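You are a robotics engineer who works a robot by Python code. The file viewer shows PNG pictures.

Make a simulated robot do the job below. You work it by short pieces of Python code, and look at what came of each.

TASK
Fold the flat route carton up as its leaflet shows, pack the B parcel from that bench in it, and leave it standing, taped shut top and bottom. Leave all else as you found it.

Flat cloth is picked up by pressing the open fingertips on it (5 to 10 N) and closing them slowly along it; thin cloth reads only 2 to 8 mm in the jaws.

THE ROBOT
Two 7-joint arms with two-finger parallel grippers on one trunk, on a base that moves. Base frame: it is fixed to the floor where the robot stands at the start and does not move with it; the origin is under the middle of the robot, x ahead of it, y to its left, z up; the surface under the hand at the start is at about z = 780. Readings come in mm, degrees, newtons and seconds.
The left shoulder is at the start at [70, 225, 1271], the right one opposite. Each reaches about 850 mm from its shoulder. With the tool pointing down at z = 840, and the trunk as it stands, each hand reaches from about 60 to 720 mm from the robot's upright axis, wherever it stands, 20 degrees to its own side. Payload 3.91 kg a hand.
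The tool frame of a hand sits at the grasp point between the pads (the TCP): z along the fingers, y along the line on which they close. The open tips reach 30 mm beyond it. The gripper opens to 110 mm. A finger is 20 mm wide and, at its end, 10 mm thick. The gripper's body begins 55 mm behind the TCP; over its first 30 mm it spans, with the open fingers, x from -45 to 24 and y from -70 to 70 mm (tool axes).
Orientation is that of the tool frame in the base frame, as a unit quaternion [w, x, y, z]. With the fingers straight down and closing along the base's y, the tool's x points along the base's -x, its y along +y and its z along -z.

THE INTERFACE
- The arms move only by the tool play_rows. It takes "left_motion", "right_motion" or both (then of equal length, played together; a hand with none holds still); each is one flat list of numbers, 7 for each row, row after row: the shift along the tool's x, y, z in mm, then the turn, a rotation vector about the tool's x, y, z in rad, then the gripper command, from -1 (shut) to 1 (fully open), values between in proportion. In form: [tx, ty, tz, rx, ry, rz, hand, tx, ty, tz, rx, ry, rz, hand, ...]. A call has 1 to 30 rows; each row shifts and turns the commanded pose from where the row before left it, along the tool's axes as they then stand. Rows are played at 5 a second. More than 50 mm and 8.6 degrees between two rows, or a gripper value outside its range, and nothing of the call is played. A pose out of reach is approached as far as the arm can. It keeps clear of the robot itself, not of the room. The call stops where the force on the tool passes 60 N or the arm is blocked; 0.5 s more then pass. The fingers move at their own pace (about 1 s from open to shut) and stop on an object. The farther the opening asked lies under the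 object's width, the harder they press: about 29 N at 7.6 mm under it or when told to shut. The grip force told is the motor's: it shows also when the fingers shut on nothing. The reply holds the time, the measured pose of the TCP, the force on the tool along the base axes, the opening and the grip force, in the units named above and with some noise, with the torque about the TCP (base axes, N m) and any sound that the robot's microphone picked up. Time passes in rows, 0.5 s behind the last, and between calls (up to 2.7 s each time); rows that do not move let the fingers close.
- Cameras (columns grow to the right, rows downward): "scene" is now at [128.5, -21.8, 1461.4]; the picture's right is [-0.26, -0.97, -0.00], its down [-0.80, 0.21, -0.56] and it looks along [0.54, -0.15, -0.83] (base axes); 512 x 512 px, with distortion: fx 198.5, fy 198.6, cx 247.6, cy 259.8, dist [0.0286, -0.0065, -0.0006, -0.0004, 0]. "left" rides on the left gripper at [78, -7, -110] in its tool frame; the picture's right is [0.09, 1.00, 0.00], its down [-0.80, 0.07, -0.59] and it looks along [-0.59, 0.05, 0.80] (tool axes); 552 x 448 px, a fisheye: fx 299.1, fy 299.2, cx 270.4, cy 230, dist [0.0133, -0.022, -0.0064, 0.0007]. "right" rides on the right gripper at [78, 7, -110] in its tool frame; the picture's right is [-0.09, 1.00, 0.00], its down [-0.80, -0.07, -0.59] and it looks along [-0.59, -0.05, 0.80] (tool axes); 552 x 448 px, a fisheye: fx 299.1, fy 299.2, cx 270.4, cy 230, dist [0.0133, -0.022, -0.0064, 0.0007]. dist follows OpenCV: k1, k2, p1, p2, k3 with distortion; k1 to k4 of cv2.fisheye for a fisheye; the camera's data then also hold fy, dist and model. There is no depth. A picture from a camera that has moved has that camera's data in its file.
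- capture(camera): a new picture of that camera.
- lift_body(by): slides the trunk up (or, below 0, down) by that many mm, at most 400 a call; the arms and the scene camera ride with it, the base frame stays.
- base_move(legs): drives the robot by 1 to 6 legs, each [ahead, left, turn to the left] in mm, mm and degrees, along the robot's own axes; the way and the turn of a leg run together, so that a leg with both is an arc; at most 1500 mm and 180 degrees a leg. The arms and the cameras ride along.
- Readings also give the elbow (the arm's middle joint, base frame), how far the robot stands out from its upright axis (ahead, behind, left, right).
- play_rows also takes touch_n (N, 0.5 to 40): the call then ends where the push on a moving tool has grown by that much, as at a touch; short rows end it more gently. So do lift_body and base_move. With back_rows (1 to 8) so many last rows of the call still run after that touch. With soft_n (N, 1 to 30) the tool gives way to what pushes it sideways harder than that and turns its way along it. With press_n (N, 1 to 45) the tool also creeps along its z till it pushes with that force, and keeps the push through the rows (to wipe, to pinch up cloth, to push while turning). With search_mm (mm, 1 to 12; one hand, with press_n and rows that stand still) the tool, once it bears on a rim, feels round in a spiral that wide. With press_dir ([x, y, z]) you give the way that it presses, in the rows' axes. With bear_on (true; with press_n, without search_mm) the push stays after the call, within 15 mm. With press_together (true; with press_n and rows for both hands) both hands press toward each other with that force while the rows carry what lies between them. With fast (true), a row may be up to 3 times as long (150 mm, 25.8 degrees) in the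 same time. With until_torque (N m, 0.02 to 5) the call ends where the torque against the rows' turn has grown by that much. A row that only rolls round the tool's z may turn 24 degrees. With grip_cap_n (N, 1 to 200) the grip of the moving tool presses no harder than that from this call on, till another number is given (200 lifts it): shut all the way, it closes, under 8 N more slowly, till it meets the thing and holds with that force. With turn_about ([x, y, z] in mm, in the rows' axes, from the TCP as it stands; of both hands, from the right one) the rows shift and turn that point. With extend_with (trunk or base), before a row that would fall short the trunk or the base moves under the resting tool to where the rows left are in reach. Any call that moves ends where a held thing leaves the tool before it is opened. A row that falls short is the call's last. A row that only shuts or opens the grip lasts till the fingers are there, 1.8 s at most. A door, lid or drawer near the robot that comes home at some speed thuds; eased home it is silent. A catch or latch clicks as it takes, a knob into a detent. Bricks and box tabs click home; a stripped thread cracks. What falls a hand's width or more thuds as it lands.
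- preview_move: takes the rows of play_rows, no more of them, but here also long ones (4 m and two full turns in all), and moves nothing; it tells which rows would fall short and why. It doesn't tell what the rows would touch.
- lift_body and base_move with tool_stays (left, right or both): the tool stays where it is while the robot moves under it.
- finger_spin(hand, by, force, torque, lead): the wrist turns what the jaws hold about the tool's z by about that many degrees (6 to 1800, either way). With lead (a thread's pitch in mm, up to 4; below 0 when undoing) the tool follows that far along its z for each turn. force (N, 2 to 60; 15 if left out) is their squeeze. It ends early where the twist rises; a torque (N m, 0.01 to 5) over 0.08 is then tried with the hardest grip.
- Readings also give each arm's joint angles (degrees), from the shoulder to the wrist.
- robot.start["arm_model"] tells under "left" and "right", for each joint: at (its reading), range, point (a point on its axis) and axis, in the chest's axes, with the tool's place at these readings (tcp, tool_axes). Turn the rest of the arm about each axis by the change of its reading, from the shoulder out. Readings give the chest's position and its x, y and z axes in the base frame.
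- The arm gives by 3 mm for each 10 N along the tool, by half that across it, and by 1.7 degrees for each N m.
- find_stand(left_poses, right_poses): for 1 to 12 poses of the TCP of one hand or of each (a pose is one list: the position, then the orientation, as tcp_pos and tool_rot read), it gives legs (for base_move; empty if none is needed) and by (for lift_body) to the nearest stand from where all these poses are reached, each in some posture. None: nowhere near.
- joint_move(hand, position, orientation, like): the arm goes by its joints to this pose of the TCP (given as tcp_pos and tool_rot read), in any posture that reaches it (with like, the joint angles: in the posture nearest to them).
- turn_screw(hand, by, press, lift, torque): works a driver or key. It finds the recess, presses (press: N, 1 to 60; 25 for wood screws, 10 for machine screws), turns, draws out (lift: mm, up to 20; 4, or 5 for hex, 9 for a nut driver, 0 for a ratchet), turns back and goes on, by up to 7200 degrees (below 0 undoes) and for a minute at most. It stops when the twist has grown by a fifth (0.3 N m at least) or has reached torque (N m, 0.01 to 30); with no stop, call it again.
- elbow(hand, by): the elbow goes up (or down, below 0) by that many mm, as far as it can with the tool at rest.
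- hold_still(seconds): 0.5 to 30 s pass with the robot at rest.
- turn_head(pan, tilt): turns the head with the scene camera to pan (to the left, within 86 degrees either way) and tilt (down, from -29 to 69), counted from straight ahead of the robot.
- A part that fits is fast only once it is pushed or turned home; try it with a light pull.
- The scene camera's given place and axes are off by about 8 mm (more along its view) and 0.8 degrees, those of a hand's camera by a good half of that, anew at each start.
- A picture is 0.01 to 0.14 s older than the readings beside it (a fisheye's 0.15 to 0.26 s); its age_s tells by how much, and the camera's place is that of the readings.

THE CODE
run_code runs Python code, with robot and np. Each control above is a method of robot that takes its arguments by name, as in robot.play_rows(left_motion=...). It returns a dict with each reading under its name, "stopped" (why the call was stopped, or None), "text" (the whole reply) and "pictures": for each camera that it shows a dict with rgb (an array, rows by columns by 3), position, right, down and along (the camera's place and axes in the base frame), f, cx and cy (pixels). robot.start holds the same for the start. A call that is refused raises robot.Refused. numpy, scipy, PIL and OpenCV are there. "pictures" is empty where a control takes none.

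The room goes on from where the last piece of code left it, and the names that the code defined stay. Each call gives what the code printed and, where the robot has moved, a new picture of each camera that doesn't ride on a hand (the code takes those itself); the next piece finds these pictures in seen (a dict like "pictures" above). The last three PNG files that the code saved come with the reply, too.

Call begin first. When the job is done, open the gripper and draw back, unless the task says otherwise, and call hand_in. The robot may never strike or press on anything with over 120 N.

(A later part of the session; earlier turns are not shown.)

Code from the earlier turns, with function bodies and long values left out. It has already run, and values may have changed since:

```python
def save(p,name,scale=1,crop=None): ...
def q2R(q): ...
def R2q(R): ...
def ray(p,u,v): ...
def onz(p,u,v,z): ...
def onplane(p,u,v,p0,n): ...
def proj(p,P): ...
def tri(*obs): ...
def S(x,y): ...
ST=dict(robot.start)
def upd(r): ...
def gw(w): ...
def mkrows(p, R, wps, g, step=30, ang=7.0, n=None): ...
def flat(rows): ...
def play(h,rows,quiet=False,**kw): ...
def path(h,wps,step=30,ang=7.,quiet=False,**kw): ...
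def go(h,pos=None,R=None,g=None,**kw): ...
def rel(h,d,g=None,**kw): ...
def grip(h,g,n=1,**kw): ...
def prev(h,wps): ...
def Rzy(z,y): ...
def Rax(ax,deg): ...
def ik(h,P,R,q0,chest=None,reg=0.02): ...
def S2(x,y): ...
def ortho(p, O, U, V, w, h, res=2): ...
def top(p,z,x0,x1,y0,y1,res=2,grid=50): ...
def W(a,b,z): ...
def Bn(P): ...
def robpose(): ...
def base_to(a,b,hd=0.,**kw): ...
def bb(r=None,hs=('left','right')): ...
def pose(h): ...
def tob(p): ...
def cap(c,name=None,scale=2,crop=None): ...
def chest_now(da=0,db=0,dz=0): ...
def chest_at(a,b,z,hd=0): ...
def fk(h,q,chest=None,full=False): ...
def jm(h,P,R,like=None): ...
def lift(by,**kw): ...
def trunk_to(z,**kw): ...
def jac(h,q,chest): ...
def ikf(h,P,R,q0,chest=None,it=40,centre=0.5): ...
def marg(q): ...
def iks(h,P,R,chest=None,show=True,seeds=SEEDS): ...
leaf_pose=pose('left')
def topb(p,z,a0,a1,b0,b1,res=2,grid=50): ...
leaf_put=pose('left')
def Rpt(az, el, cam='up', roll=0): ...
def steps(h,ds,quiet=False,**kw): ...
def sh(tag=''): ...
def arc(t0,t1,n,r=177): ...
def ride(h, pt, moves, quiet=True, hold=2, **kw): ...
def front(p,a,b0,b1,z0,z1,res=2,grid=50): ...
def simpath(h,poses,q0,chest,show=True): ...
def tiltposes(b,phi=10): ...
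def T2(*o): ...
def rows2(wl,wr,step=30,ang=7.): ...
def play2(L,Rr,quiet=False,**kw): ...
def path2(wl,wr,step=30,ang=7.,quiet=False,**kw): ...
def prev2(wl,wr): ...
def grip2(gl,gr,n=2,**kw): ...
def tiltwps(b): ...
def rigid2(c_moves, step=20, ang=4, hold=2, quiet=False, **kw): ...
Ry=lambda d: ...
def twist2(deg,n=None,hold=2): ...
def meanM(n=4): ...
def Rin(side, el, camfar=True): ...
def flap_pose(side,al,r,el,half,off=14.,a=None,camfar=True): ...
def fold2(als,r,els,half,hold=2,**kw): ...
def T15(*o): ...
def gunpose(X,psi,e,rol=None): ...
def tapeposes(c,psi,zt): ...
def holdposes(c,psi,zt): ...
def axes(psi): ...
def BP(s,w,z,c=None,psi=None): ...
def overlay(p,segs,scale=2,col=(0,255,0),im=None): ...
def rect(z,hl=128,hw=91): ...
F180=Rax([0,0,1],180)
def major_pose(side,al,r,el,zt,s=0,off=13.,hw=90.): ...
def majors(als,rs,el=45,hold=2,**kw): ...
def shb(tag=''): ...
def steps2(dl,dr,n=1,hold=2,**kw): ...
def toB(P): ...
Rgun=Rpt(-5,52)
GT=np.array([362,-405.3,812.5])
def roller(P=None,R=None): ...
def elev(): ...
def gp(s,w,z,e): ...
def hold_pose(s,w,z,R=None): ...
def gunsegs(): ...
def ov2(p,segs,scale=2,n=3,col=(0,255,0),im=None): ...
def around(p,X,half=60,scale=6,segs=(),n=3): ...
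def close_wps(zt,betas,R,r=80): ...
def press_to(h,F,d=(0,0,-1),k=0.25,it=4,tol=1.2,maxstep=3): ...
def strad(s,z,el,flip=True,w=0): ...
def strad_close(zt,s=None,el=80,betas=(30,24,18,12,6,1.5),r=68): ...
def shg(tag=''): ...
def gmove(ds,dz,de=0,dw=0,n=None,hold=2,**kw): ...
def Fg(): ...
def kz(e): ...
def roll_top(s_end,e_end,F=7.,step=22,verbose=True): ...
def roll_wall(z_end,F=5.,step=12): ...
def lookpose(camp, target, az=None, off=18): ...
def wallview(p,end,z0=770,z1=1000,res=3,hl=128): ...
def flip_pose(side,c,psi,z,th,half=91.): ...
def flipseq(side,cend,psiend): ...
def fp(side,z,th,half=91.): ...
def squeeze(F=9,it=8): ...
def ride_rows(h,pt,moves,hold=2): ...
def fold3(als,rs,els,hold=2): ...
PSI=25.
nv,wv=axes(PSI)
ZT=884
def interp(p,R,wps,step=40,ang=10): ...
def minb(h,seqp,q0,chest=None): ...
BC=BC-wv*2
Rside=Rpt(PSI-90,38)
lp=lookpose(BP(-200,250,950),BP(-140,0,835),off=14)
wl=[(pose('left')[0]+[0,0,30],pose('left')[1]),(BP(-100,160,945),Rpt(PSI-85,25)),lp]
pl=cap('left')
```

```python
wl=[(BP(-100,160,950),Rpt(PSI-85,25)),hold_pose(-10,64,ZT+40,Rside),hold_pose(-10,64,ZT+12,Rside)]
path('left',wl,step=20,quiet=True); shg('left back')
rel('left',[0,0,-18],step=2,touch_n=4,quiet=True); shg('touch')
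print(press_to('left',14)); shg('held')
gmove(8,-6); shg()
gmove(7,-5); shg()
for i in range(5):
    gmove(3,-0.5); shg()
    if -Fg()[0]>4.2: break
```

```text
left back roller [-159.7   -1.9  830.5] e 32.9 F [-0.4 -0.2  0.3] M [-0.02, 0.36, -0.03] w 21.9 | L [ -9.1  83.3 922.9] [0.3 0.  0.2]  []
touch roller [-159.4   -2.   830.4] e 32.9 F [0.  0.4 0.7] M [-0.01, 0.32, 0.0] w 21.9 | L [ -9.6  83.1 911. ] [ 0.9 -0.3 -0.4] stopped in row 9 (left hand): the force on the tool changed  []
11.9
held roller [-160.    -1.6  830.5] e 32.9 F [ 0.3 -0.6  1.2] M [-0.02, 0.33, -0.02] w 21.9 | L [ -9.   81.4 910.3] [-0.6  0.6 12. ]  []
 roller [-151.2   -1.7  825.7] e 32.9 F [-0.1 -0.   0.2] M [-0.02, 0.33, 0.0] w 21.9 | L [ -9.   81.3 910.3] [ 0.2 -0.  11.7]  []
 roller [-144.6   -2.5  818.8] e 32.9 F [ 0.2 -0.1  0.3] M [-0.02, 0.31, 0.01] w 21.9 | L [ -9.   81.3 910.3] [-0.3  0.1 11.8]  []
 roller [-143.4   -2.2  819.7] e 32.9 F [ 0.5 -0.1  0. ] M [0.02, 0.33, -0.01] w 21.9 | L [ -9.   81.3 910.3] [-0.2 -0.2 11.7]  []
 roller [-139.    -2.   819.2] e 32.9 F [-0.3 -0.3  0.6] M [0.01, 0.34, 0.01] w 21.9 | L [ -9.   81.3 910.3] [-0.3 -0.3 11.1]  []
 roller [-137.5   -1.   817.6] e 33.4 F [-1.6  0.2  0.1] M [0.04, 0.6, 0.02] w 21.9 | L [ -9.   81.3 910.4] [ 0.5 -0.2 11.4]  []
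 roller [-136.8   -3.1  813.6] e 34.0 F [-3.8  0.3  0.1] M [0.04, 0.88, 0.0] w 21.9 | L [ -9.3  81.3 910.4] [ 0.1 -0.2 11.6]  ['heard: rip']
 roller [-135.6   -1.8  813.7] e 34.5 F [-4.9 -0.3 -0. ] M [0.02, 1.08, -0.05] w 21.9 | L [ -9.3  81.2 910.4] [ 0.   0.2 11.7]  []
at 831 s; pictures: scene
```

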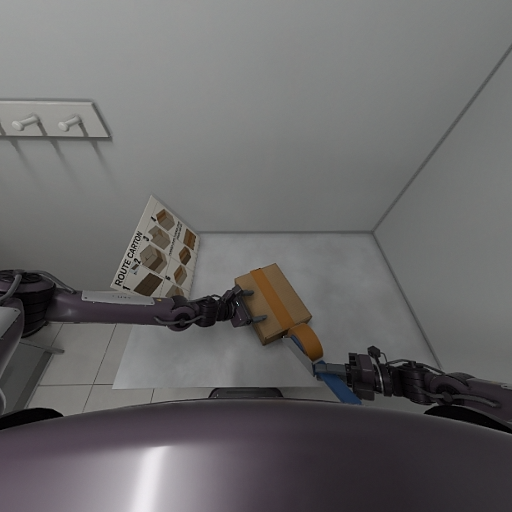

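```python
for i in range(6):
    gmove(np.clip(0.5*(4.5+Fg()[0]),-1.5,0.6),0,3.5); shg()
    if 'snap' in ST['text'] or abs(Fg()).max()>9 or ST['stopped']: break
pl=cap('left','l.png',2)
```

```text
roller [-135.8   -1.4  814.3] e 37.8 F [-4.7  0.6 -0.2] M [-0.02, 0.98, -0.05] w 21.9 | L [ -9.2  81.3 910.4] [-0.6  0.  11.5]  []
 roller [-136.6   -1.7  813.9] e 41.3 F [-4.2  0.5 -0.1] M [-0.05, 0.98, -0.06] w 21.9 | L [ -9.2  81.3 910.4] [-0.1  0.3 11.9]  []
 roller [-136.3    0.6  815.5] e 44.7 F [-3.9  0.2  0.1] M [-0.01, 0.94, 0.01] w 22.4 | L [ -9.2  81.3 910.4] [-0.  -0.3 11.7]  []
 roller [-135.2   -3.4  816.4] e 47.7 F [-7.  -0.2  2. ] M [-0.09, 0.77, -0.06] w 22.4 | L [ -9.5  81.3 910.4] [ 0.3 -0.1 10.8]  []
 roller [-136.3   -2.5  816.9] e 51.0 F [-5.1 -0.3  2.1] M [-0.06, 0.73, 0.03] w 22.4 | L [ -9.1  81.3 910.3] [ 0.2  0.1 11. ]  []
 roller [-136.8   -1.4  819.2] e 54.5 F [-7.5 -1.3  5.7] M [-0.12, 0.65, -0.06] w 21.8 | L [ -9.6  81.4 910.4] [ 0.3 -0.2 11. ]  []
at 837 s; pictures: scene, l.png
```

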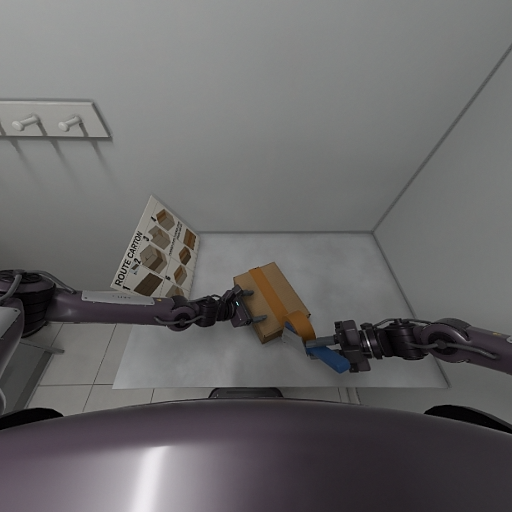

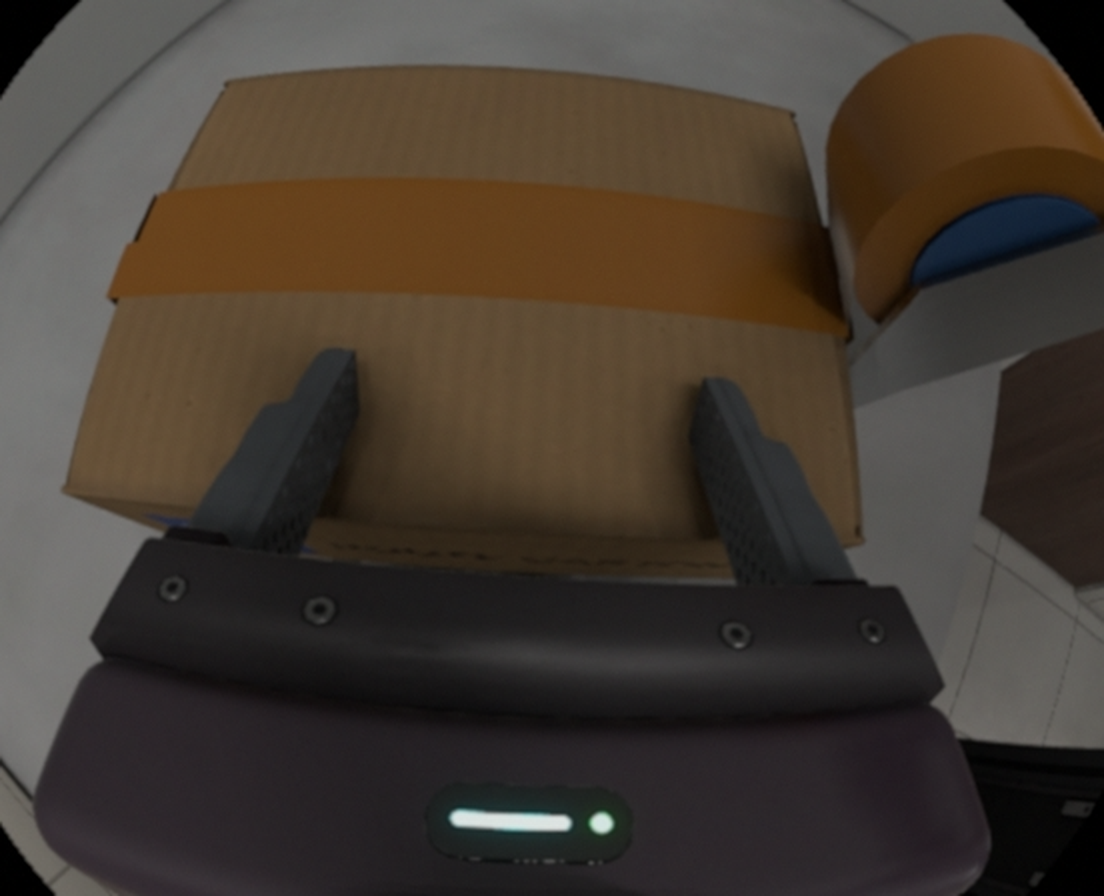

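```python
gmove(-2,0,-6); shg()
gmove(0,0,-10); shg()
BC=BC+nv*6
gmove(0,9); shg()
gmove(0,9); shg()
for i in range(8):
    f=-Fg()[0]
    if f>3.8: break
    gmove(3 if f<2 else 2,0.8); shg()
```

```text
roller [-132.2   -2.   817. ] e 47.9 F [0.2 0.  0.2] M [-0.01, 0.28, -0.02] w 21.8 | L [ -8.6  81.4 910.3] [-0.3 -0.1 11.4]  []
 roller [-131.8   -1.5  818.5] e 37.9 F [ 0.  -0.1 -0.1] M [-0.01, 0.3, 0.04] w 21.8 | L [ -9.   81.3 910.3] [-0.2  0.2 11.4]  []
 roller [-137.8   -2.1  826.7] e 37.9 F [ 0.2 -0.1 -0.1] M [-0.01, 0.3, 0.01] w 21.8 | L [-15.   81.3 910.3] [-0.1 -0.3 11.6]  []
 roller [-137.3   -1.   834.8] e 37.9 F [-0.3  0.1  0.8] M [0.01, 0.29, 0.0] w 21.8 | L [-15.   81.3 910.3] [-0.2  0.  11.5]  []
 roller [-134.9   -1.8  837.1] e 37.8 F [-0.4 -0.   0.2] M [0.0, 0.29, 0.01] w 21.8 | L [-15.   81.3 910.3] [-0.3  0.5 11.7]  []
 roller [-133.9   -1.3  836.6] e 38.5 F [-1.9 -0.3  0. ] M [0.01, 0.65, 0.0] w 21.8 | L [-15.1  81.3 910.3] [ 0.8 -0.3 11.3]  []
 roller [-135.4   -1.3  835.3] e 39.4 F [-3.9 -0.1 -0.5] M [-0.06, 0.9, -0.01] w 21.8 | L [-15.2  81.2 910.3] [-0.4 -0.3 11.2]  ['heard: snap, rip']
at 844 s; pictures: scene
```

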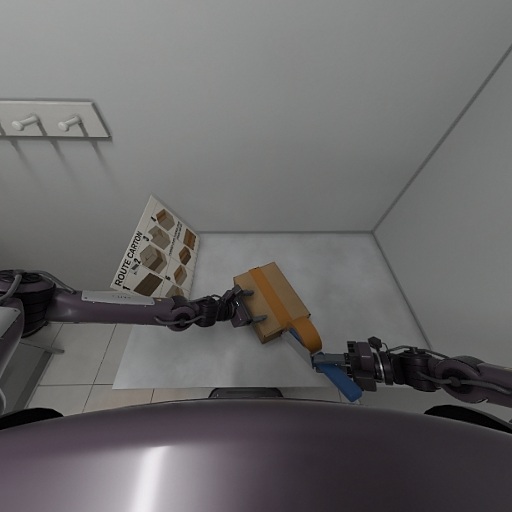

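```python
for i in range(6):
    gmove(np.clip(0.5*(4.5+Fg()[0]),-1.5,0.6),0,3.); shg()
    if 'snap' in ST['text'] or abs(Fg()).max()>8 or ST['stopped']: break
pl=cap('left','l.png',2)
```

```text
roller [-133.3   -1.2  834.7] e 42.2 F [-4.3 -0.2  0.7] M [-0.0, 1.06, 0.0] w 21.8 | L [-15.5  81.4 910.4] [-0.5 -0.3 11.7]  []
 roller [-134.    -0.7  834.7] e 45.4 F [-4.5  0.1  0.3] M [-0.01, 1.01, 0.01] w 21.8 | L [-15.5  81.5 910.3] [-0.4  0.2 11.4]  []
 roller [-134.2   -1.2  835.2] e 48.2 F [-4.2 -0.4 -0.6] M [-0.05, 0.99, -0.02] w 21.8 | L [-15.4  81.5 910.3] [-0.2 -0.1 11.9]  ['heard: snap']
at 846 s; pictures: scene, l.png
```

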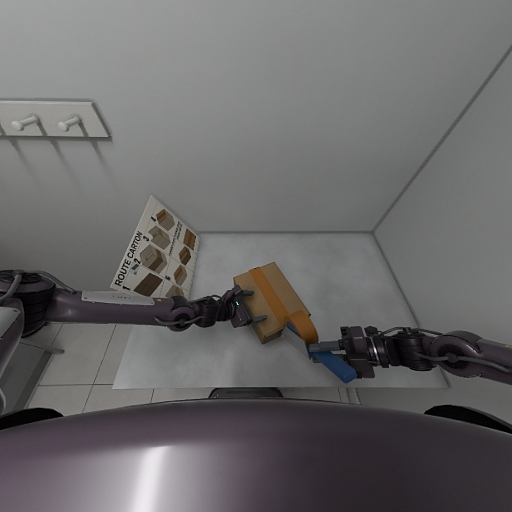

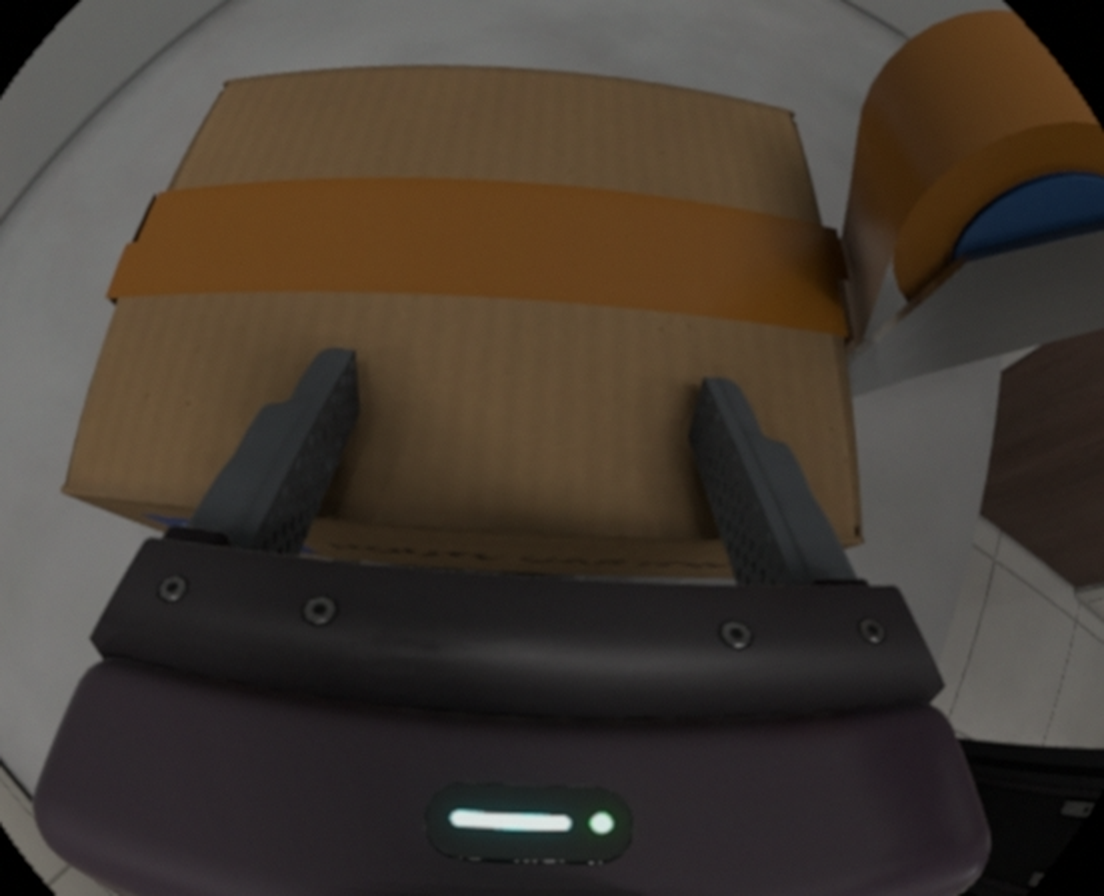

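```python
gmove(-12,0,n=2); shg()
gmove(-25,0); shg()
rel('left',[0,0,10],step=3,quiet=True); shg('left eased')
lp=lookpose(BP(-206,250,950),BP(-140,0,835),off=14)
wl=[(pose('left')[0]+[0,0,30],pose('left')[1]),(BP(-106,160,945),Rpt(PSI-85,25)),lp]
path('left',wl,step=20,quiet=True,touch_n=8); shg('look')
pl=cap('left','l.png',2); save(pl,'l2.png',5,(180,60,380,230))
ps=cap('scene','s.png',6,(225,250,350,380))
```

```text
roller [-140.7   -1.8  838.3] e 46.8 F [0.3 0.3 0.4] M [-0.02, 0.28, 0.01] w 21.8 | L [-15.2  81.6 910.3] [ 0.6 -0.4 12. ]  []
 roller [-166.5   -1.3  839.5] e 46.8 F [-0.  -0.3  0. ] M [-0.05, 0.28, -0.01] w 21.8 | L [-15.2  81.5 910.3] [-0.2 -0.  11.6]  []
left eased roller [-166.1   -1.4  839.5] e 46.7 F [-0.9  0.4 -1.4] M [0.0, 0.32, 0.01] w 21.8 | L [-17.1  83.6 913.9] [ 0.6  0.6 -0.2]  []
look roller [-166.3   -1.6  839.2] e 46.7 F [0.1 0.8 0. ] M [-0.0, 0.28, -0.04] w 21.8 | L [-177.6  146.2  870.3] [-1.6 -0.  -0.2]  []
at 860 s; pictures: scene, l.png, l2.png, s.png
```

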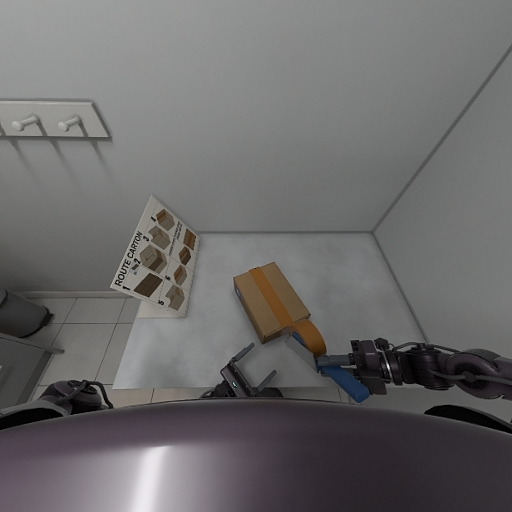

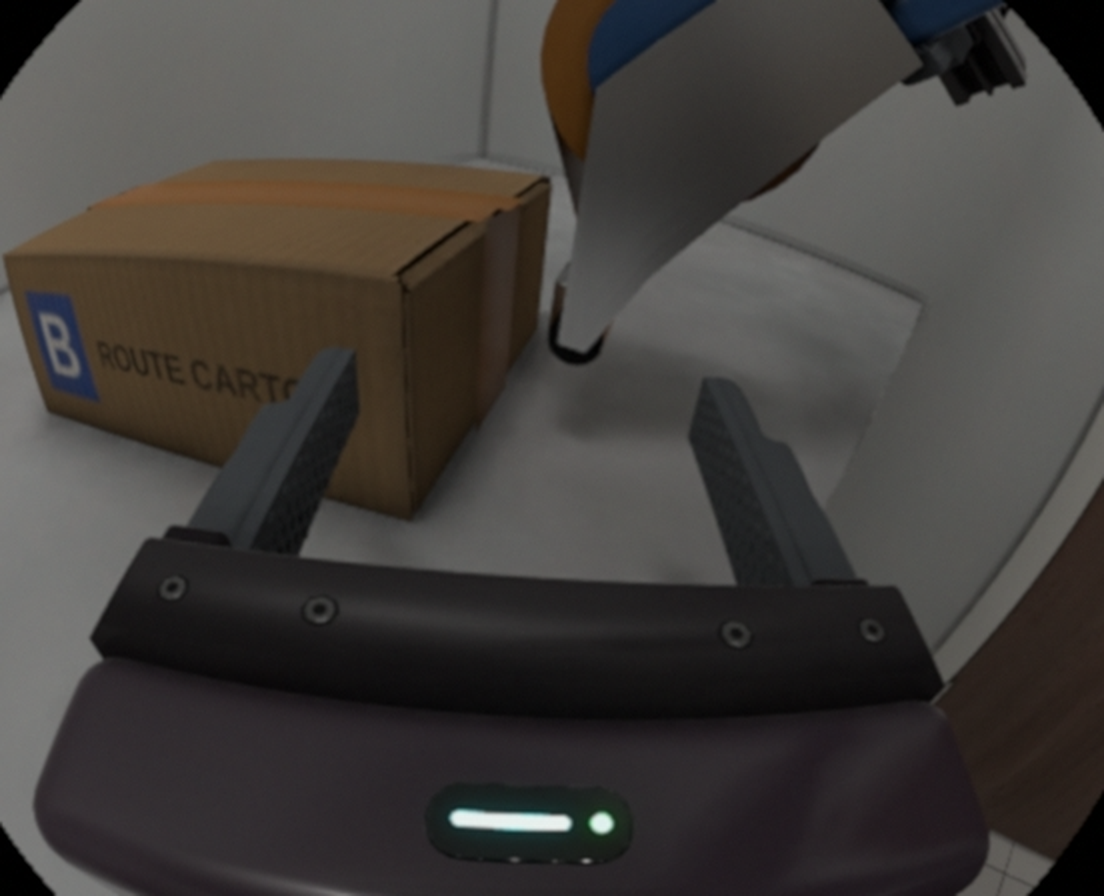

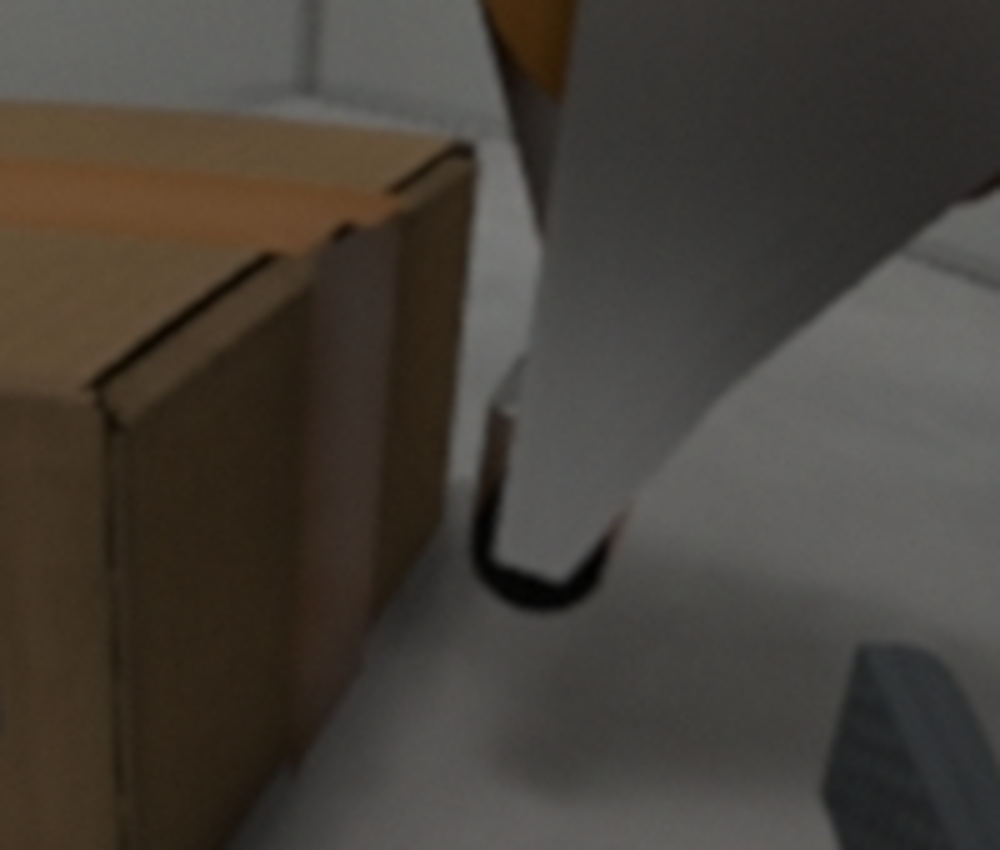

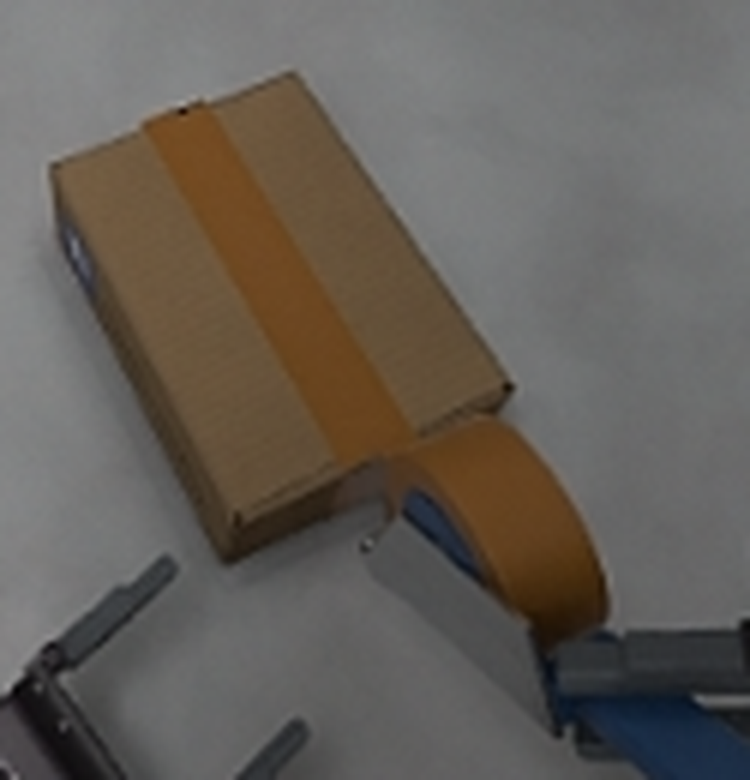

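```python
wps=[gp(-185,-10,ZT+40,47),gp(-150,-130,ZT+80,55),((330,-350,1080),Rpt(10,52)),((363,-404,950),Rgun),(GT+[1.5,1.2,25],Rgun)]
r=prev('right',wps)
seqp=interp(*pose('right'),wps)
o=simpath('right',seqp,ST['right_joint angles'],None,show=False); mb=minb('right',seqp,ST['right_joint angles'])
for (P,R),x,m in zip(seqp,o,mb): print(np.round(P),np.round(toB(roller(P,R))),np.round(roller(P,R)),round(x[0]),np.round(x[3]),round(m))
```

```text
every row is in reach
[ 171. -111. 1035.] [-173.   -4.  867.] [269. -59. 867.] 18 [  25. -413. 1426.] -413
[ 167. -116. 1064.] [-179.   -7.  896.] [264. -65. 896.] 14 [  13. -408. 1454.] -408
[ 162. -121. 1092.] [-185.  -10.  924.] [260. -70. 924.] 10 [  -1. -399. 1483.] -399
[ 189. -142. 1106.] [-176.  -40.  934.] [281. -93. 934.] 13 [  -6. -397. 1486.] -397
[ 215. -163. 1119.] [-167.  -70.  944.] [ 301. -117.  944.] 16 [  -7. -398. 1483.] -398
[ 241. -184. 1132.] [-159. -100.  954.] [ 322. -140.  954.] 21 [  -4. -400. 1476.] -400
[ 267. -205. 1146.] [-150. -130.  964.] [ 342. -164.  964.] 26 [   6. -404. 1468.] -404
[ 273. -219. 1139.] [-140. -168.  963.] [ 367. -194.  963.] 27 [   7. -402. 1475.] -402
[ 280. -234. 1133.] [-130. -204.  966.] [ 392. -222.  966.] 26 [   6. -400. 1483.] -400
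[ 286. -248. 1126.] [-119. -238.  973.] [ 416. -248.  973.] 25 [   3. -397. 1489.] -397
[ 292. -263. 1120.] [-108. -269.  982.] [ 439. -272.  982.] 24 [  -2. -395. 1494.] -395
[ 299. -277. 1113.] [ -97. -296.  995.] [ 460. -292.  995.] 23 [  -8. -393. 1496.] -393
[ 305. -292. 1106.] [ -87. -320. 1009.] [ 480. -310. 1009.] 21 [ -16. -391. 1497.] -391
[ 311. -306. 1100.] [ -78. -341. 1025.] [ 497. -324. 1025.] 20 [ -23. -390. 1497.] -390
[ 317. -321. 1093.] [ -70. -357. 1041.] [ 511. -335. 1041.] 20 [ -29. -389. 1496.] -389
[ 324. -335. 1087.] [ -63. -369. 1058.] [ 523. -344. 1058.] 20 [ -32. -388. 1494.] -388
[ 330. -350. 1080.] [ -58. -378. 1075.] [ 531. -349. 1075.] 20 [ -32. -390. 1492.] -390
[ 338. -364. 1048.] [ -62. -405. 1042.] [ 539. -376. 1042.] 25 [ -12. -401. 1470.] -401
[ 346. -377. 1015.] [ -67. -432. 1010.] [ 546. -403. 1010.] 31 [   7. -409. 1447.] -409
[ 355. -390.  982.] [ -72. -459.  977.] [ 552. -429.  977.] 37 [  25. -414. 1422.] -414
[ 363. -404.  950.] [ -78. -485.  945.] [ 557. -455.  945.] 43 [  41. -415. 1395.] -415
[ 363. -404.  912.] [ -78. -485.  907.] [ 557. -455.  907.] 50 [  56. -414. 1367.] -414
[ 363. -404.  875.] [ -78. -485.  870.] [ 558. -455.  870.] 57 [  67. -409. 1336.] -409
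[ 364. -404.  838.] [ -78. -485.  832.] [ 558. -455.  832.] 62 [  77. -399. 1303.] -399
at 860 s; pictures: scene
```

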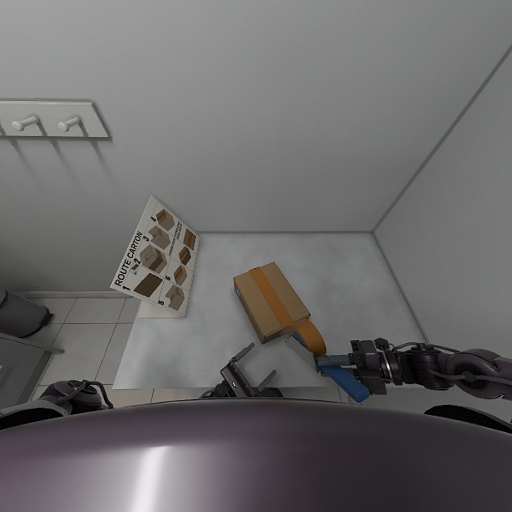

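```python
wps=[gp(-185,-10,ZT-20,47),gp(-170,-150,ZT+30,55),((330,-350,1050),Rpt(10,52)),((363,-404,950),Rgun),(GT+[1.0,1.2,25],Rgun)]
r=prev('right',wps)
seqp=interp(*pose('right'),wps)
print(min(roller(P,R)[2] for P,R in seqp[:-3]), minb('right',seqp,ST['right_joint angles']).min())
if 'every row is in reach' in r['text']:
    path('right',wps,step=25,quiet=True); bb(hs=('right',))
    go('right',GT+[1.0,1.2,-8],Rgun,step=2,touch_n=5,quiet=True); bb(hs=('right',))
```

```text
every row is in reach
863.9999999999999 -415.35745102610497
t=868.4 stop=None
 right: P=[ 362.9 -403.1  838.4] z=[0.61, -0.05, -0.79] y=[-0.09, -1.0, 0.0] F=[ 0.3 -1.3 -3.8] M=[-0.04, 0.33, -0.01] w=21.9 gf=29.0 q=[24, 76, -89, 80, 13, -8, -88] el=[81, -400, 1310]
  > stops so far: 1
t=871.9 stop=stopped in row 15 (right hand): the force on the tool changed by as much as was asked; the commanded pose now lies on the row's line, as far along as the tool got
 right: P=[ 362.  -404.6  812.6] z=[0.61, -0.05, -0.79] y=[-0.09, -1.0, 0.0] F=[-0.4  0.6 -1.4] M=[-0.01, 0.27, -0.03] w=21.9 gf=28.9 q=[22, 71, -89, 74, 15, -6, -87] el=[87, -391, 1288]
  > stops so far: 1
  > stopped in row 15 (right hand): the force on the tool changed by as much as was asked; the commanded pose now lies on the row's line, as far along as the tool got
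at 872 s; pictures: scene
```

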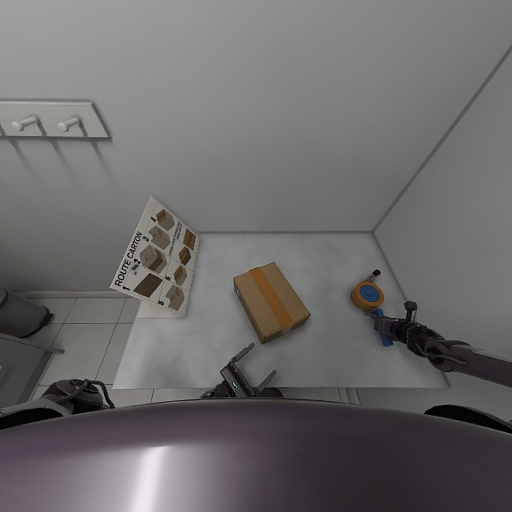

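```python
rel('right',[0,0,-1],quiet=True)
grip('right',gw(50),3,quiet=True); bb(hs=('right',))
path('right',[(GT+[-12,1,40],Rgun),(GT+[-20,10,150],Rgun)],step=15,quiet=True); bb(hs=('right',))
# candidate views of the far wall
for camp in [BP(235,-150,985),BP(225,-110,1000),BP(215,-170,960)]:
    lp=lookpose(camp,BP(128,0,835),off=18)
    print('TCP',np.round(lp[0]),np.round(toB(lp[0])),'tips',np.round(toB(lp[0]+lp[1][:,2]*30)),'wrist',np.round(lp[0]-lp[1][:,2]*290))
    iks('right',*lp)
```

```text
t=874.5 stop=None
 right: P=[ 362.2 -404.5  812.5] z=[0.61, -0.05, -0.79] y=[-0.09, -1.0, -0.0] F=[ 0.7  0.3 -0.4] M=[0.03, -0.0, 0.0] w=50.0 gf=0.1 q=[22, 71, -89, 74, 14, -6, -87] el=[86, -390, 1284]
  > left_mean force: [0.13, -0.1, 0.07]
  > right_mean force: [-0.1, -0.05, -0.29]
  > stops so far: 1
t=877.8 stop=None
 right: P=[ 342.4 -395.8  961.8] z=[0.61, -0.05, -0.79] y=[-0.09, -1.0, 0.0] F=[ 0.2 -0.2 -0.3] M=[-0.0, -0.05, -0.02] w=50.0 gf=0.0 q=[25, 98, -84, 106, 7, -11, -86] el=[32, -414, 1414]
  > stops so far: 1
TCP [634.  18. 873.] [191. -89. 873.] tips [175. -66. 862.] wrist [ 870. -116.  976.]
TCP [622.  35. 877.] [188. -68. 877.] tips [171. -48. 862.] wrist [ 852.  -65. 1022.]
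TCP [622.   7. 856.] [176. -93. 856.] tips [162. -67. 849.] wrist [ 843. -165.  931.]
at 878 s; pictures: scene
```

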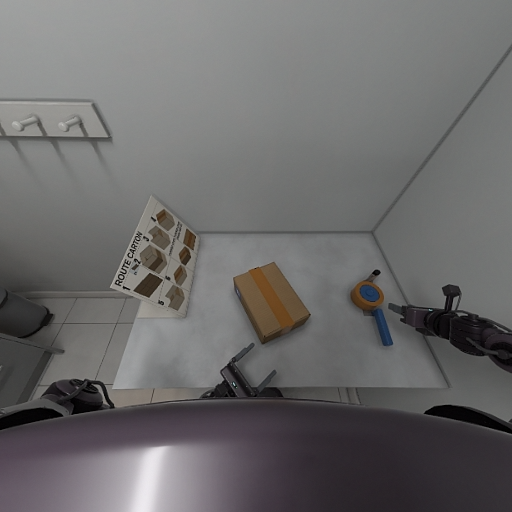

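```python
P=BP(178,0,925); R=Rpt(PSI,84)
wps=[((450,-200,1030),Rpt(10,70),1),(BP(178,-40,1000),R,1),(P,R,1)]
r=prev('right',wps); simpath('right',interp(*pose('right'),wps,step=80),ST['right_joint angles'],None)
if 'every row is in reach' in r['text']:
    path('right',wps,quiet=True); bb(hs=('right',))
    pr=cap('right','r.png',2); save(wallview(pr,1,770,900,res=4),'w.png')
```

```text
every row is in reach
   m 32 e 0.0 [ 30  95 -74 112 -15 -17 -85] [  41 -415 1401]
   m 31 e 0.0 [ 37  85 -65 113 -39 -21 -80] [  73 -412 1363]
   m 23 e 0.0 [ 50  70 -65 108 -61 -23 -73] [ 136 -390 1324]
   m 18 e 0.0 [ 65  55 -79  98 -66 -22 -69] [ 210 -350 1318]
   m 18 e 0.0 [ 77  40 -93  85 -66 -15 -65] [ 277 -290 1337]
   m 20 e 0.0 [  83   22 -104   67  -64   -4  -65] [ 323 -207 1355]
   m 20 e 0.0 [  83   -2 -114   36  -64   13  -72] [ 336  -88 1351]
   m 16 e 0.0 [  79   -7 -119   30  -60   16  -69] [ 328  -62 1329]
   m 9 e 0.0 [  75  -14 -132   23  -52   24  -62] [ 314  -30 1305]
t=883.0 stop=None
 right: P=[588.4  96.9 921.5] z=[0.1, 0.04, -0.99] y=[0.43, -0.9, 0.0] F=[ 0.3 -0.4 -0.1] M=[0.0, 0.0, 0.0] w=109.6 gf=0.1 q=[66, -14, -60, 4, -58, -32, -115] el=[306, -25, 1291]
  > stops so far: 1
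at 883 s; pictures: scene, r.png, w.png
```

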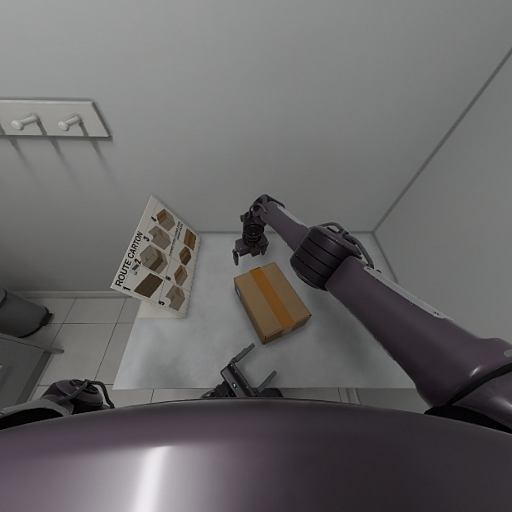

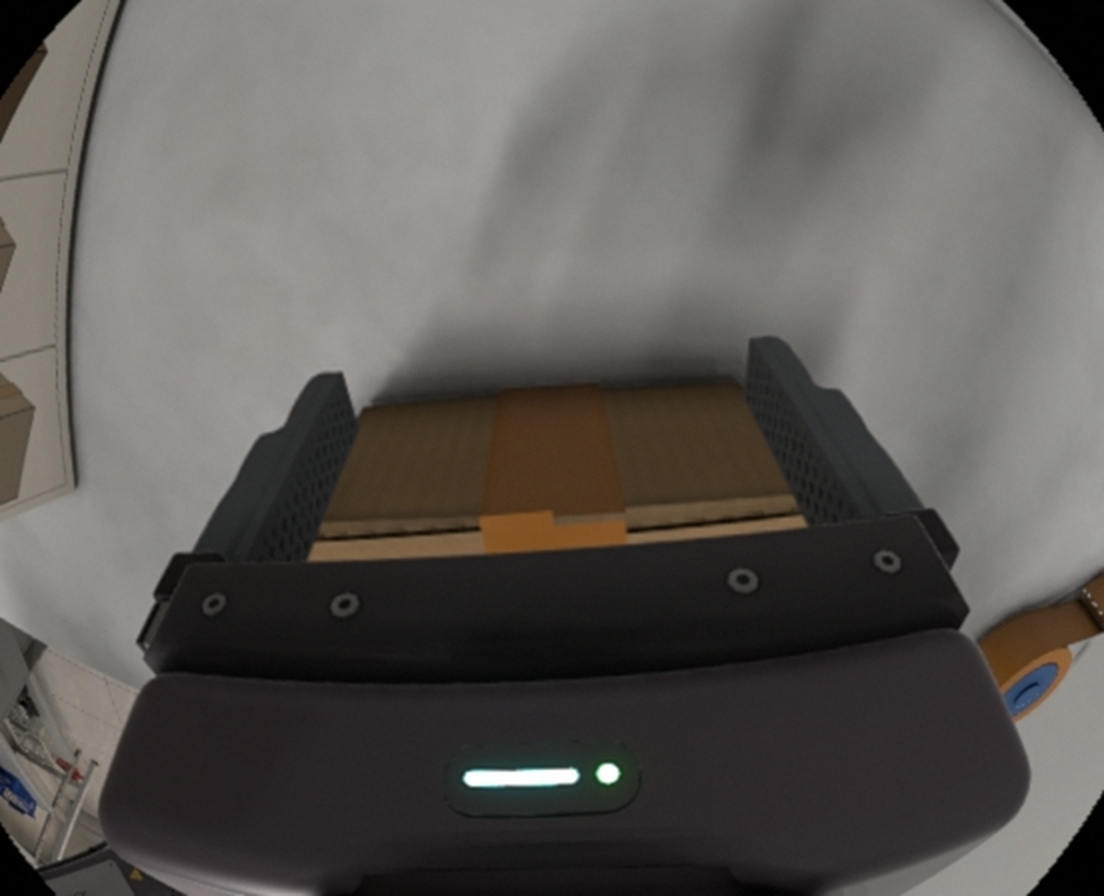

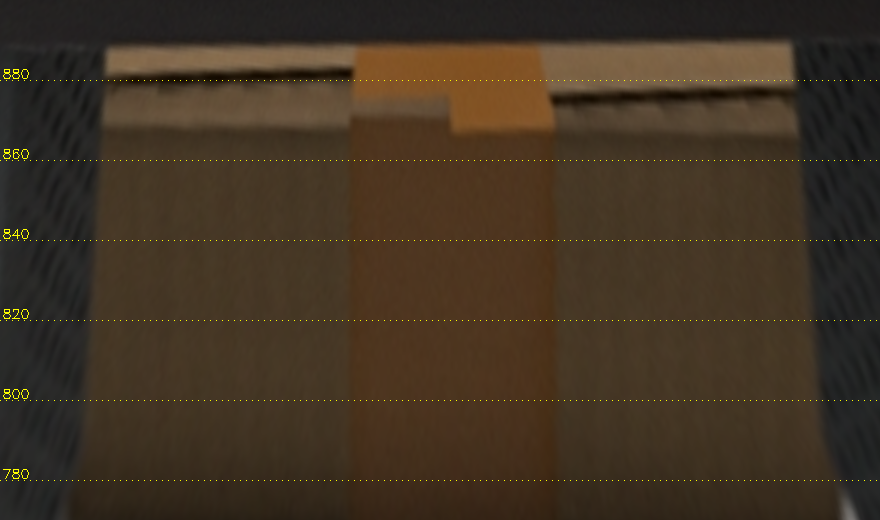

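```python
path('right',[(BP(165,-10,1000),Rpt(PSI,84)),(BP(80,-190,1030),Rpt(PSI+20,75))],quiet=True); bb(hs=('right',))
print(leaf_pose, leaf_put)
```

```text
t=885.5 stop=None
 right: P=[ 573.6 -125.7 1032.9] z=[0.18, 0.19, -0.97] y=[0.71, -0.71, -0.0] F=[-0.7  0.8 -0.1] M=[0.0, -0.01, 0.0] w=109.6 gf=0.1 q=[67, 41, -71, 69, -72, -12, -113] el=[263, -293, 1309]
  > stops so far: 1
(array([ 390.9,   25.1, 1024.3]), array([[ 0.1, -0.9, -0.5],
       [-1. ,  0. , -0.3],
       [ 0.2,  0.5, -0.8]])) (array([ 588.8,  487.5, 1024.7]), array([[ 1. , -0. ,  0.3],
       [ 0.1, -0.9, -0.5],
       [ 0.2,  0.5, -0.8]]))
at 885 s; pictures: scene
```

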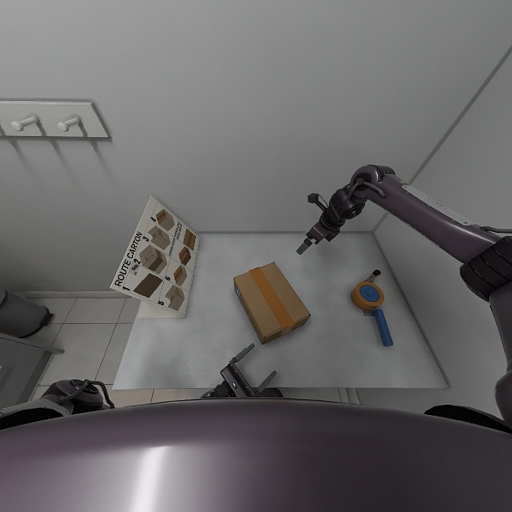

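```python
def sidepose(side,c,psi,z,el,half,flip):
    n,w=axes(psi); R=Rpt(psi-side*90,el)
    tip=np.array([10,0,30.])
    if flip: R=R@F180; tip=np.array([-10,0,30.])
    return np.array([c[0],c[1],z])+side*w*half-R@tip,R
CE=np.array([622.,-15.,0]); 
for cz in (1280,1330,1390):
    ch=chest_at(-31.6,114.6,cz); print('chest',cz)
    for h,side,fl in(('left',1,False),('right',-1,True),('right',-1,False)):
        sq=[sidepose(side,BC+(CE-BC)*t,PSI*(1-t),850+(12 if 0<t<1 else 0),45,93,fl) for t in (0,.33,.66,1)]
        o=iks(h,*sq[0],chest=ch,show=False)
        if o:
            s_=simpath(h,sq,o[0][1],ch,show=False); print(' ',h,fl,[(round(x[0]),round(x[1],1)) for x in s_],np.round(s_[0][2]).astype(int),np.round(s_[-1][2]).astype(int))
        else: print(' ',h,fl,'none')
```

```text
chest 1280
  left False [(32, np.float64(0.0)), (45, np.float64(0.0)), (40, np.float64(0.0)), (19, np.float64(0.0))] [  42   49  -83  112  -23  -19 -126] [  72    0 -125   21  -14   55 -116]
  right True [(29, np.float64(0.0)), (26, np.float64(0.0)), (22, np.float64(0.0)), (9, np.float64(4.8))] [  79   35 -118   57  -53   56    4] [  68   18 -131   11    0   77   62]
  right False [(11, np.float64(0.0)), (14, np.float64(0.0)), (16, np.float64(0.0)), (9, np.float64(4.9))] [  87   35 -136   64  -28   60 -157] [  68   18 -131   11    0   77 -118]
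chest 1330
  left False [(40, np.float64(0.0)), (42, np.float64(0.0)), (38, np.float64(0.0)), (0, np.float64(16.6))] [  41   46  -89  104  -16  -16 -130] [  61   -8 -133    2    0   62 -106]
  right True [(26, np.float64(0.0)), (23, np.float64(0.0)), (16, np.float64(0.0)), (0, np.float64(27.7))] [  73   29 -121   46  -49   59    2] [  60   14 -128    2    0   78   59]
  right False [(10, np.float64(0.0)), (13, np.float64(0.0)), (15, np.float64(0.0)), (0, np.float64(27.7))] [  79   30 -137   54  -21   62 -155] [  60   15 -128    2    0   78 -121]
chest 1390
  left False [(39, np.float64(0.0)), (40, np.float64(0.0)), (38, np.float64(0.0)), (17, np.float64(51.2))] [  40   40  -95   92   -8  -11 -133] [  64    1 -130   22    0   49 -109]
  right True [(17, np.float64(0.0)), (13, np.float64(0.0)), (0, np.float64(25.0)), (20, np.float64(61.2))] [  65   20 -130   31  -32   68   12] [  62   23 -127   22    0   65   56]
  right False [(16, np.float64(0.0)), (14, np.float64(0.0)), (0, np.float64(24.7)), (20, np.float64(60.4))] [ 38   0  49  30 -33 -99  68] [ 48   3  56  22   0 -85  56]
at 885 s; pictures: none, as the robot has not moved
```

```python
def sidepose(side,c,psi,z,el,half,flip,s=0):
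    n,w=axes(psi); R=Rpt(psi-side*90,el)
    tip=np.array([10,0,30.])
    if flip: R=R@F180; tip=np.array([-10,0,30.])
    return np.array([c[0],c[1],z])+n*s+side*w*half-R@tip,R
CE=np.array([612.,-10.,0]); 
for cz in (1250,1280):
    ch=chest_at(-31.6,114.6,cz); print('chest',cz)
    for h,side,fl in(('left',1,False),('right',-1,True),('right',-1,False)):
        sq=[sidepose(side,BC+(CE-BC)*t,PSI*(1-t),850+(12 if 0<t<1 else 0),48,93,fl,-10) for t in (0,.33,.66,1)]
        o=iks(h,*sq[0],chest=ch,show=False)
        if o:
            s_=simpath(h,sq,o[0][1],ch,show=False); print(' ',h,fl,[(round(x[0]),float(round(x[1],1))) for x in s_],np.round(s_[0][2]).astype(int),np.round(s_[-1][2]).astype(int))
        else: print(' ',h,fl,'none')
print(ST['text'])
```

```text
chest 1250
  left False [(29, 0.0), (29, 0.0), (31, 0.0), (32, 0.0)] [  14   38  -43  115  -49  -33 -134] [  76    9 -105   38  -42   39 -137]
  right True [(28, 0.0), (30, 0.0), (29, 0.0), (26, 0.0)] [  84   41 -116   68  -56   49    6] [  80   27 -121   33  -38   63   31]
  right False [(13, 0.0), (15, 0.0), (18, 0.0), (20, 0.0)] [  93   39 -134   73  -35   55 -159] [  82   29 -127   38  -27   63 -138]
chest 1280
  left False [(31, 0.0), (47, 0.0), (41, 0.0), (29, 0.0)] [  43   48  -83  113  -27  -23 -123] [  74    6 -113   34  -33   43 -132]
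  right True [(29, 0.0), (30, 0.0), (29, 0.0), (22, 0.0)] [  80   39 -116   63  -55   49    4] [  75   24 -125   28  -29   66   37]
  right False [(12, 0.0), (15, 0.0), (18, 0.0), (19, 0.0)] [  89   37 -135   68  -32   55 -159] [  76   26 -128   31  -21   65 -136]
time_s: 885.5
left_tcp_pos: [211.2, 36.7, 869.2]
left_tool_rot: [0.352, 0.618, -0.363, 0.601]
left_force: [0.4, 0.4, 0.3]
left_moment: [0.0, -0.02, 0.03]
left_grip_width: 90.0
left_gripper_force: 0.2
left_joint angles: [11.9, 22.4, -116.3, 68.7, 69.6, 16.7, -136.7]
left_elbow: [165.7, 410.3, 1114.5]
right_tcp_pos: [541.1, -228.1, 1032.9]
right_tool_rot: [-0.04, 0.947, 0.294, 0.126]
right_force: [-0.5, 0.9, -0.1]
right_moment: [0.0, -0.01, 0.0]
right_grip_width: 109.6
right_gripper_force: 0.1
right_joint angles: [67.3, 40.7, -71.2, 69.4, -72.4, -11.6, -113.3]
right_elbow: [205.2, -336.1, 1309.4]
right joints allow a turn about the tool's z of: [290.0, -90.0]
trunk travel left (down, up): [-889.0, 51.0]
robot x, y, heading: [-10.1, 118.3, -10.5]
stands out: [663.0, 265.0, 402.0, 482.0]
chest position: [-5.0, 112.1, 1394.0]
chest axes: [[0.9832, -0.1822, -0.003], [0.1822, 0.9833, 0.0013], [0.0027, -0.0018, 1.0]]
head pan, tilt: [0.0, 55.0]
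stops so far: 1
at 885 s; pictures: none, as the robot has not moved
```

```python
PL,RL=sidepose(1,BC,PSI,850,48,115,False,-10); PR,RR=sidepose(-1,BC,PSI,850,48,115,True,-10)
wl=[(pose('left')[0]+wv*20+[0,0,90],Rpt(PSI-80,15),gw(96)),(PL+[0,0,200],RL,gw(96))]
wr=[(BP(40,-190,1060),Rpt(-20,88),gw(96)),(PR+[0,0,200],RR,gw(96))]
prev2(wl,wr)
simpath('right',interp(*pose('right'),wr,step=80,ang=20),ST['right_joint angles'],None)
simpath('left',interp(*pose('left'),wl,step=80,ang=20),ST['left_joint angles'],None);
```

```text
every row is in reach
   m 15 e 0.0 [ 78  42 -89  73 -69  -5 -89] [ 274 -298 1345]
   m 17 e 0.0 [  87   40 -102   75  -67    0  -67] [ 283 -292 1378]
   m 17 e 0.0 [  94   37 -112   76  -67    5  -46] [ 291 -282 1403]
   m 17 e 0.0 [  98   35 -118   76  -67   10  -28] [ 297 -270 1421]
   m 17 e 0.0 [  99   34 -122   73  -67   24  -20] [ 297 -269 1425]
   m 19 e 0.0 [  99   36 -123   70  -65   36  -12] [ 294 -275 1422]
   m 21 e 0.0 [  97   39 -123   70  -63   46   -3] [ 286 -288 1413]
   m 25 e 0.0 [  94   44 -121   71  -59   53    7] [ 271 -309 1398]
   m 20 e 0.0 [  13   36 -109   93   54   12 -152] [  91  499 1146]
   m 14 e 0.0 [  17   46 -111  111   47    2 -158] [ 101  538 1180]
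   m 20 e 0.0 [  30   55 -107  124   28  -14 -152] [ 130  572 1230]
   m 14 e 0.0 [  44   61  -98  130   -1  -24 -132] [ 155  587 1275]
   m 17 e 0.0 [  59   57  -88  127  -35  -21 -107] [ 196  577 1304]
at 885 s; pictures: scene
```

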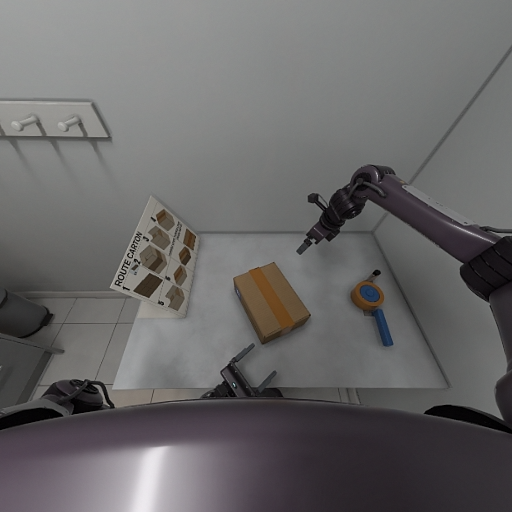

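```python
path2(wl,wr,quiet=True); trunk_to(1272); bb()
pl=cap('left'); pr=cap('right')
save(overlay(pl,rect(ZT-2,128,92)),'l.png'); save(overlay(pr,rect(ZT-2,128,92)),'r.png')
```

```text
lift None 1271.1
t=892.4 stop=None
 left: P=[354.8 141.3 939.9] z=[0.28, -0.61, -0.74] y=[-0.91, -0.42, 0.0] F=[ 0.4  0.4 -0.3] M=[0.02, 0.01, 0.01] w=96.1 gf=0.2 q=[80, 55, -111, 128, -24, -20, -102] el=[222, 573, 1232]
 right: P=[ 473.9 -115.3  937.3] z=[-0.29, 0.6, -0.75] y=[-0.91, -0.42, 0.01] F=[-0.1 -0.9  1.1] M=[0.01, -0.01, -0.06] w=95.4 gf=0.1 q=[85, 45, -106, 68, -72, 46, -1] el=[265, -309, 1248]
  > stops so far: 1
at 892 s; pictures: scene, l.png, r.png
```

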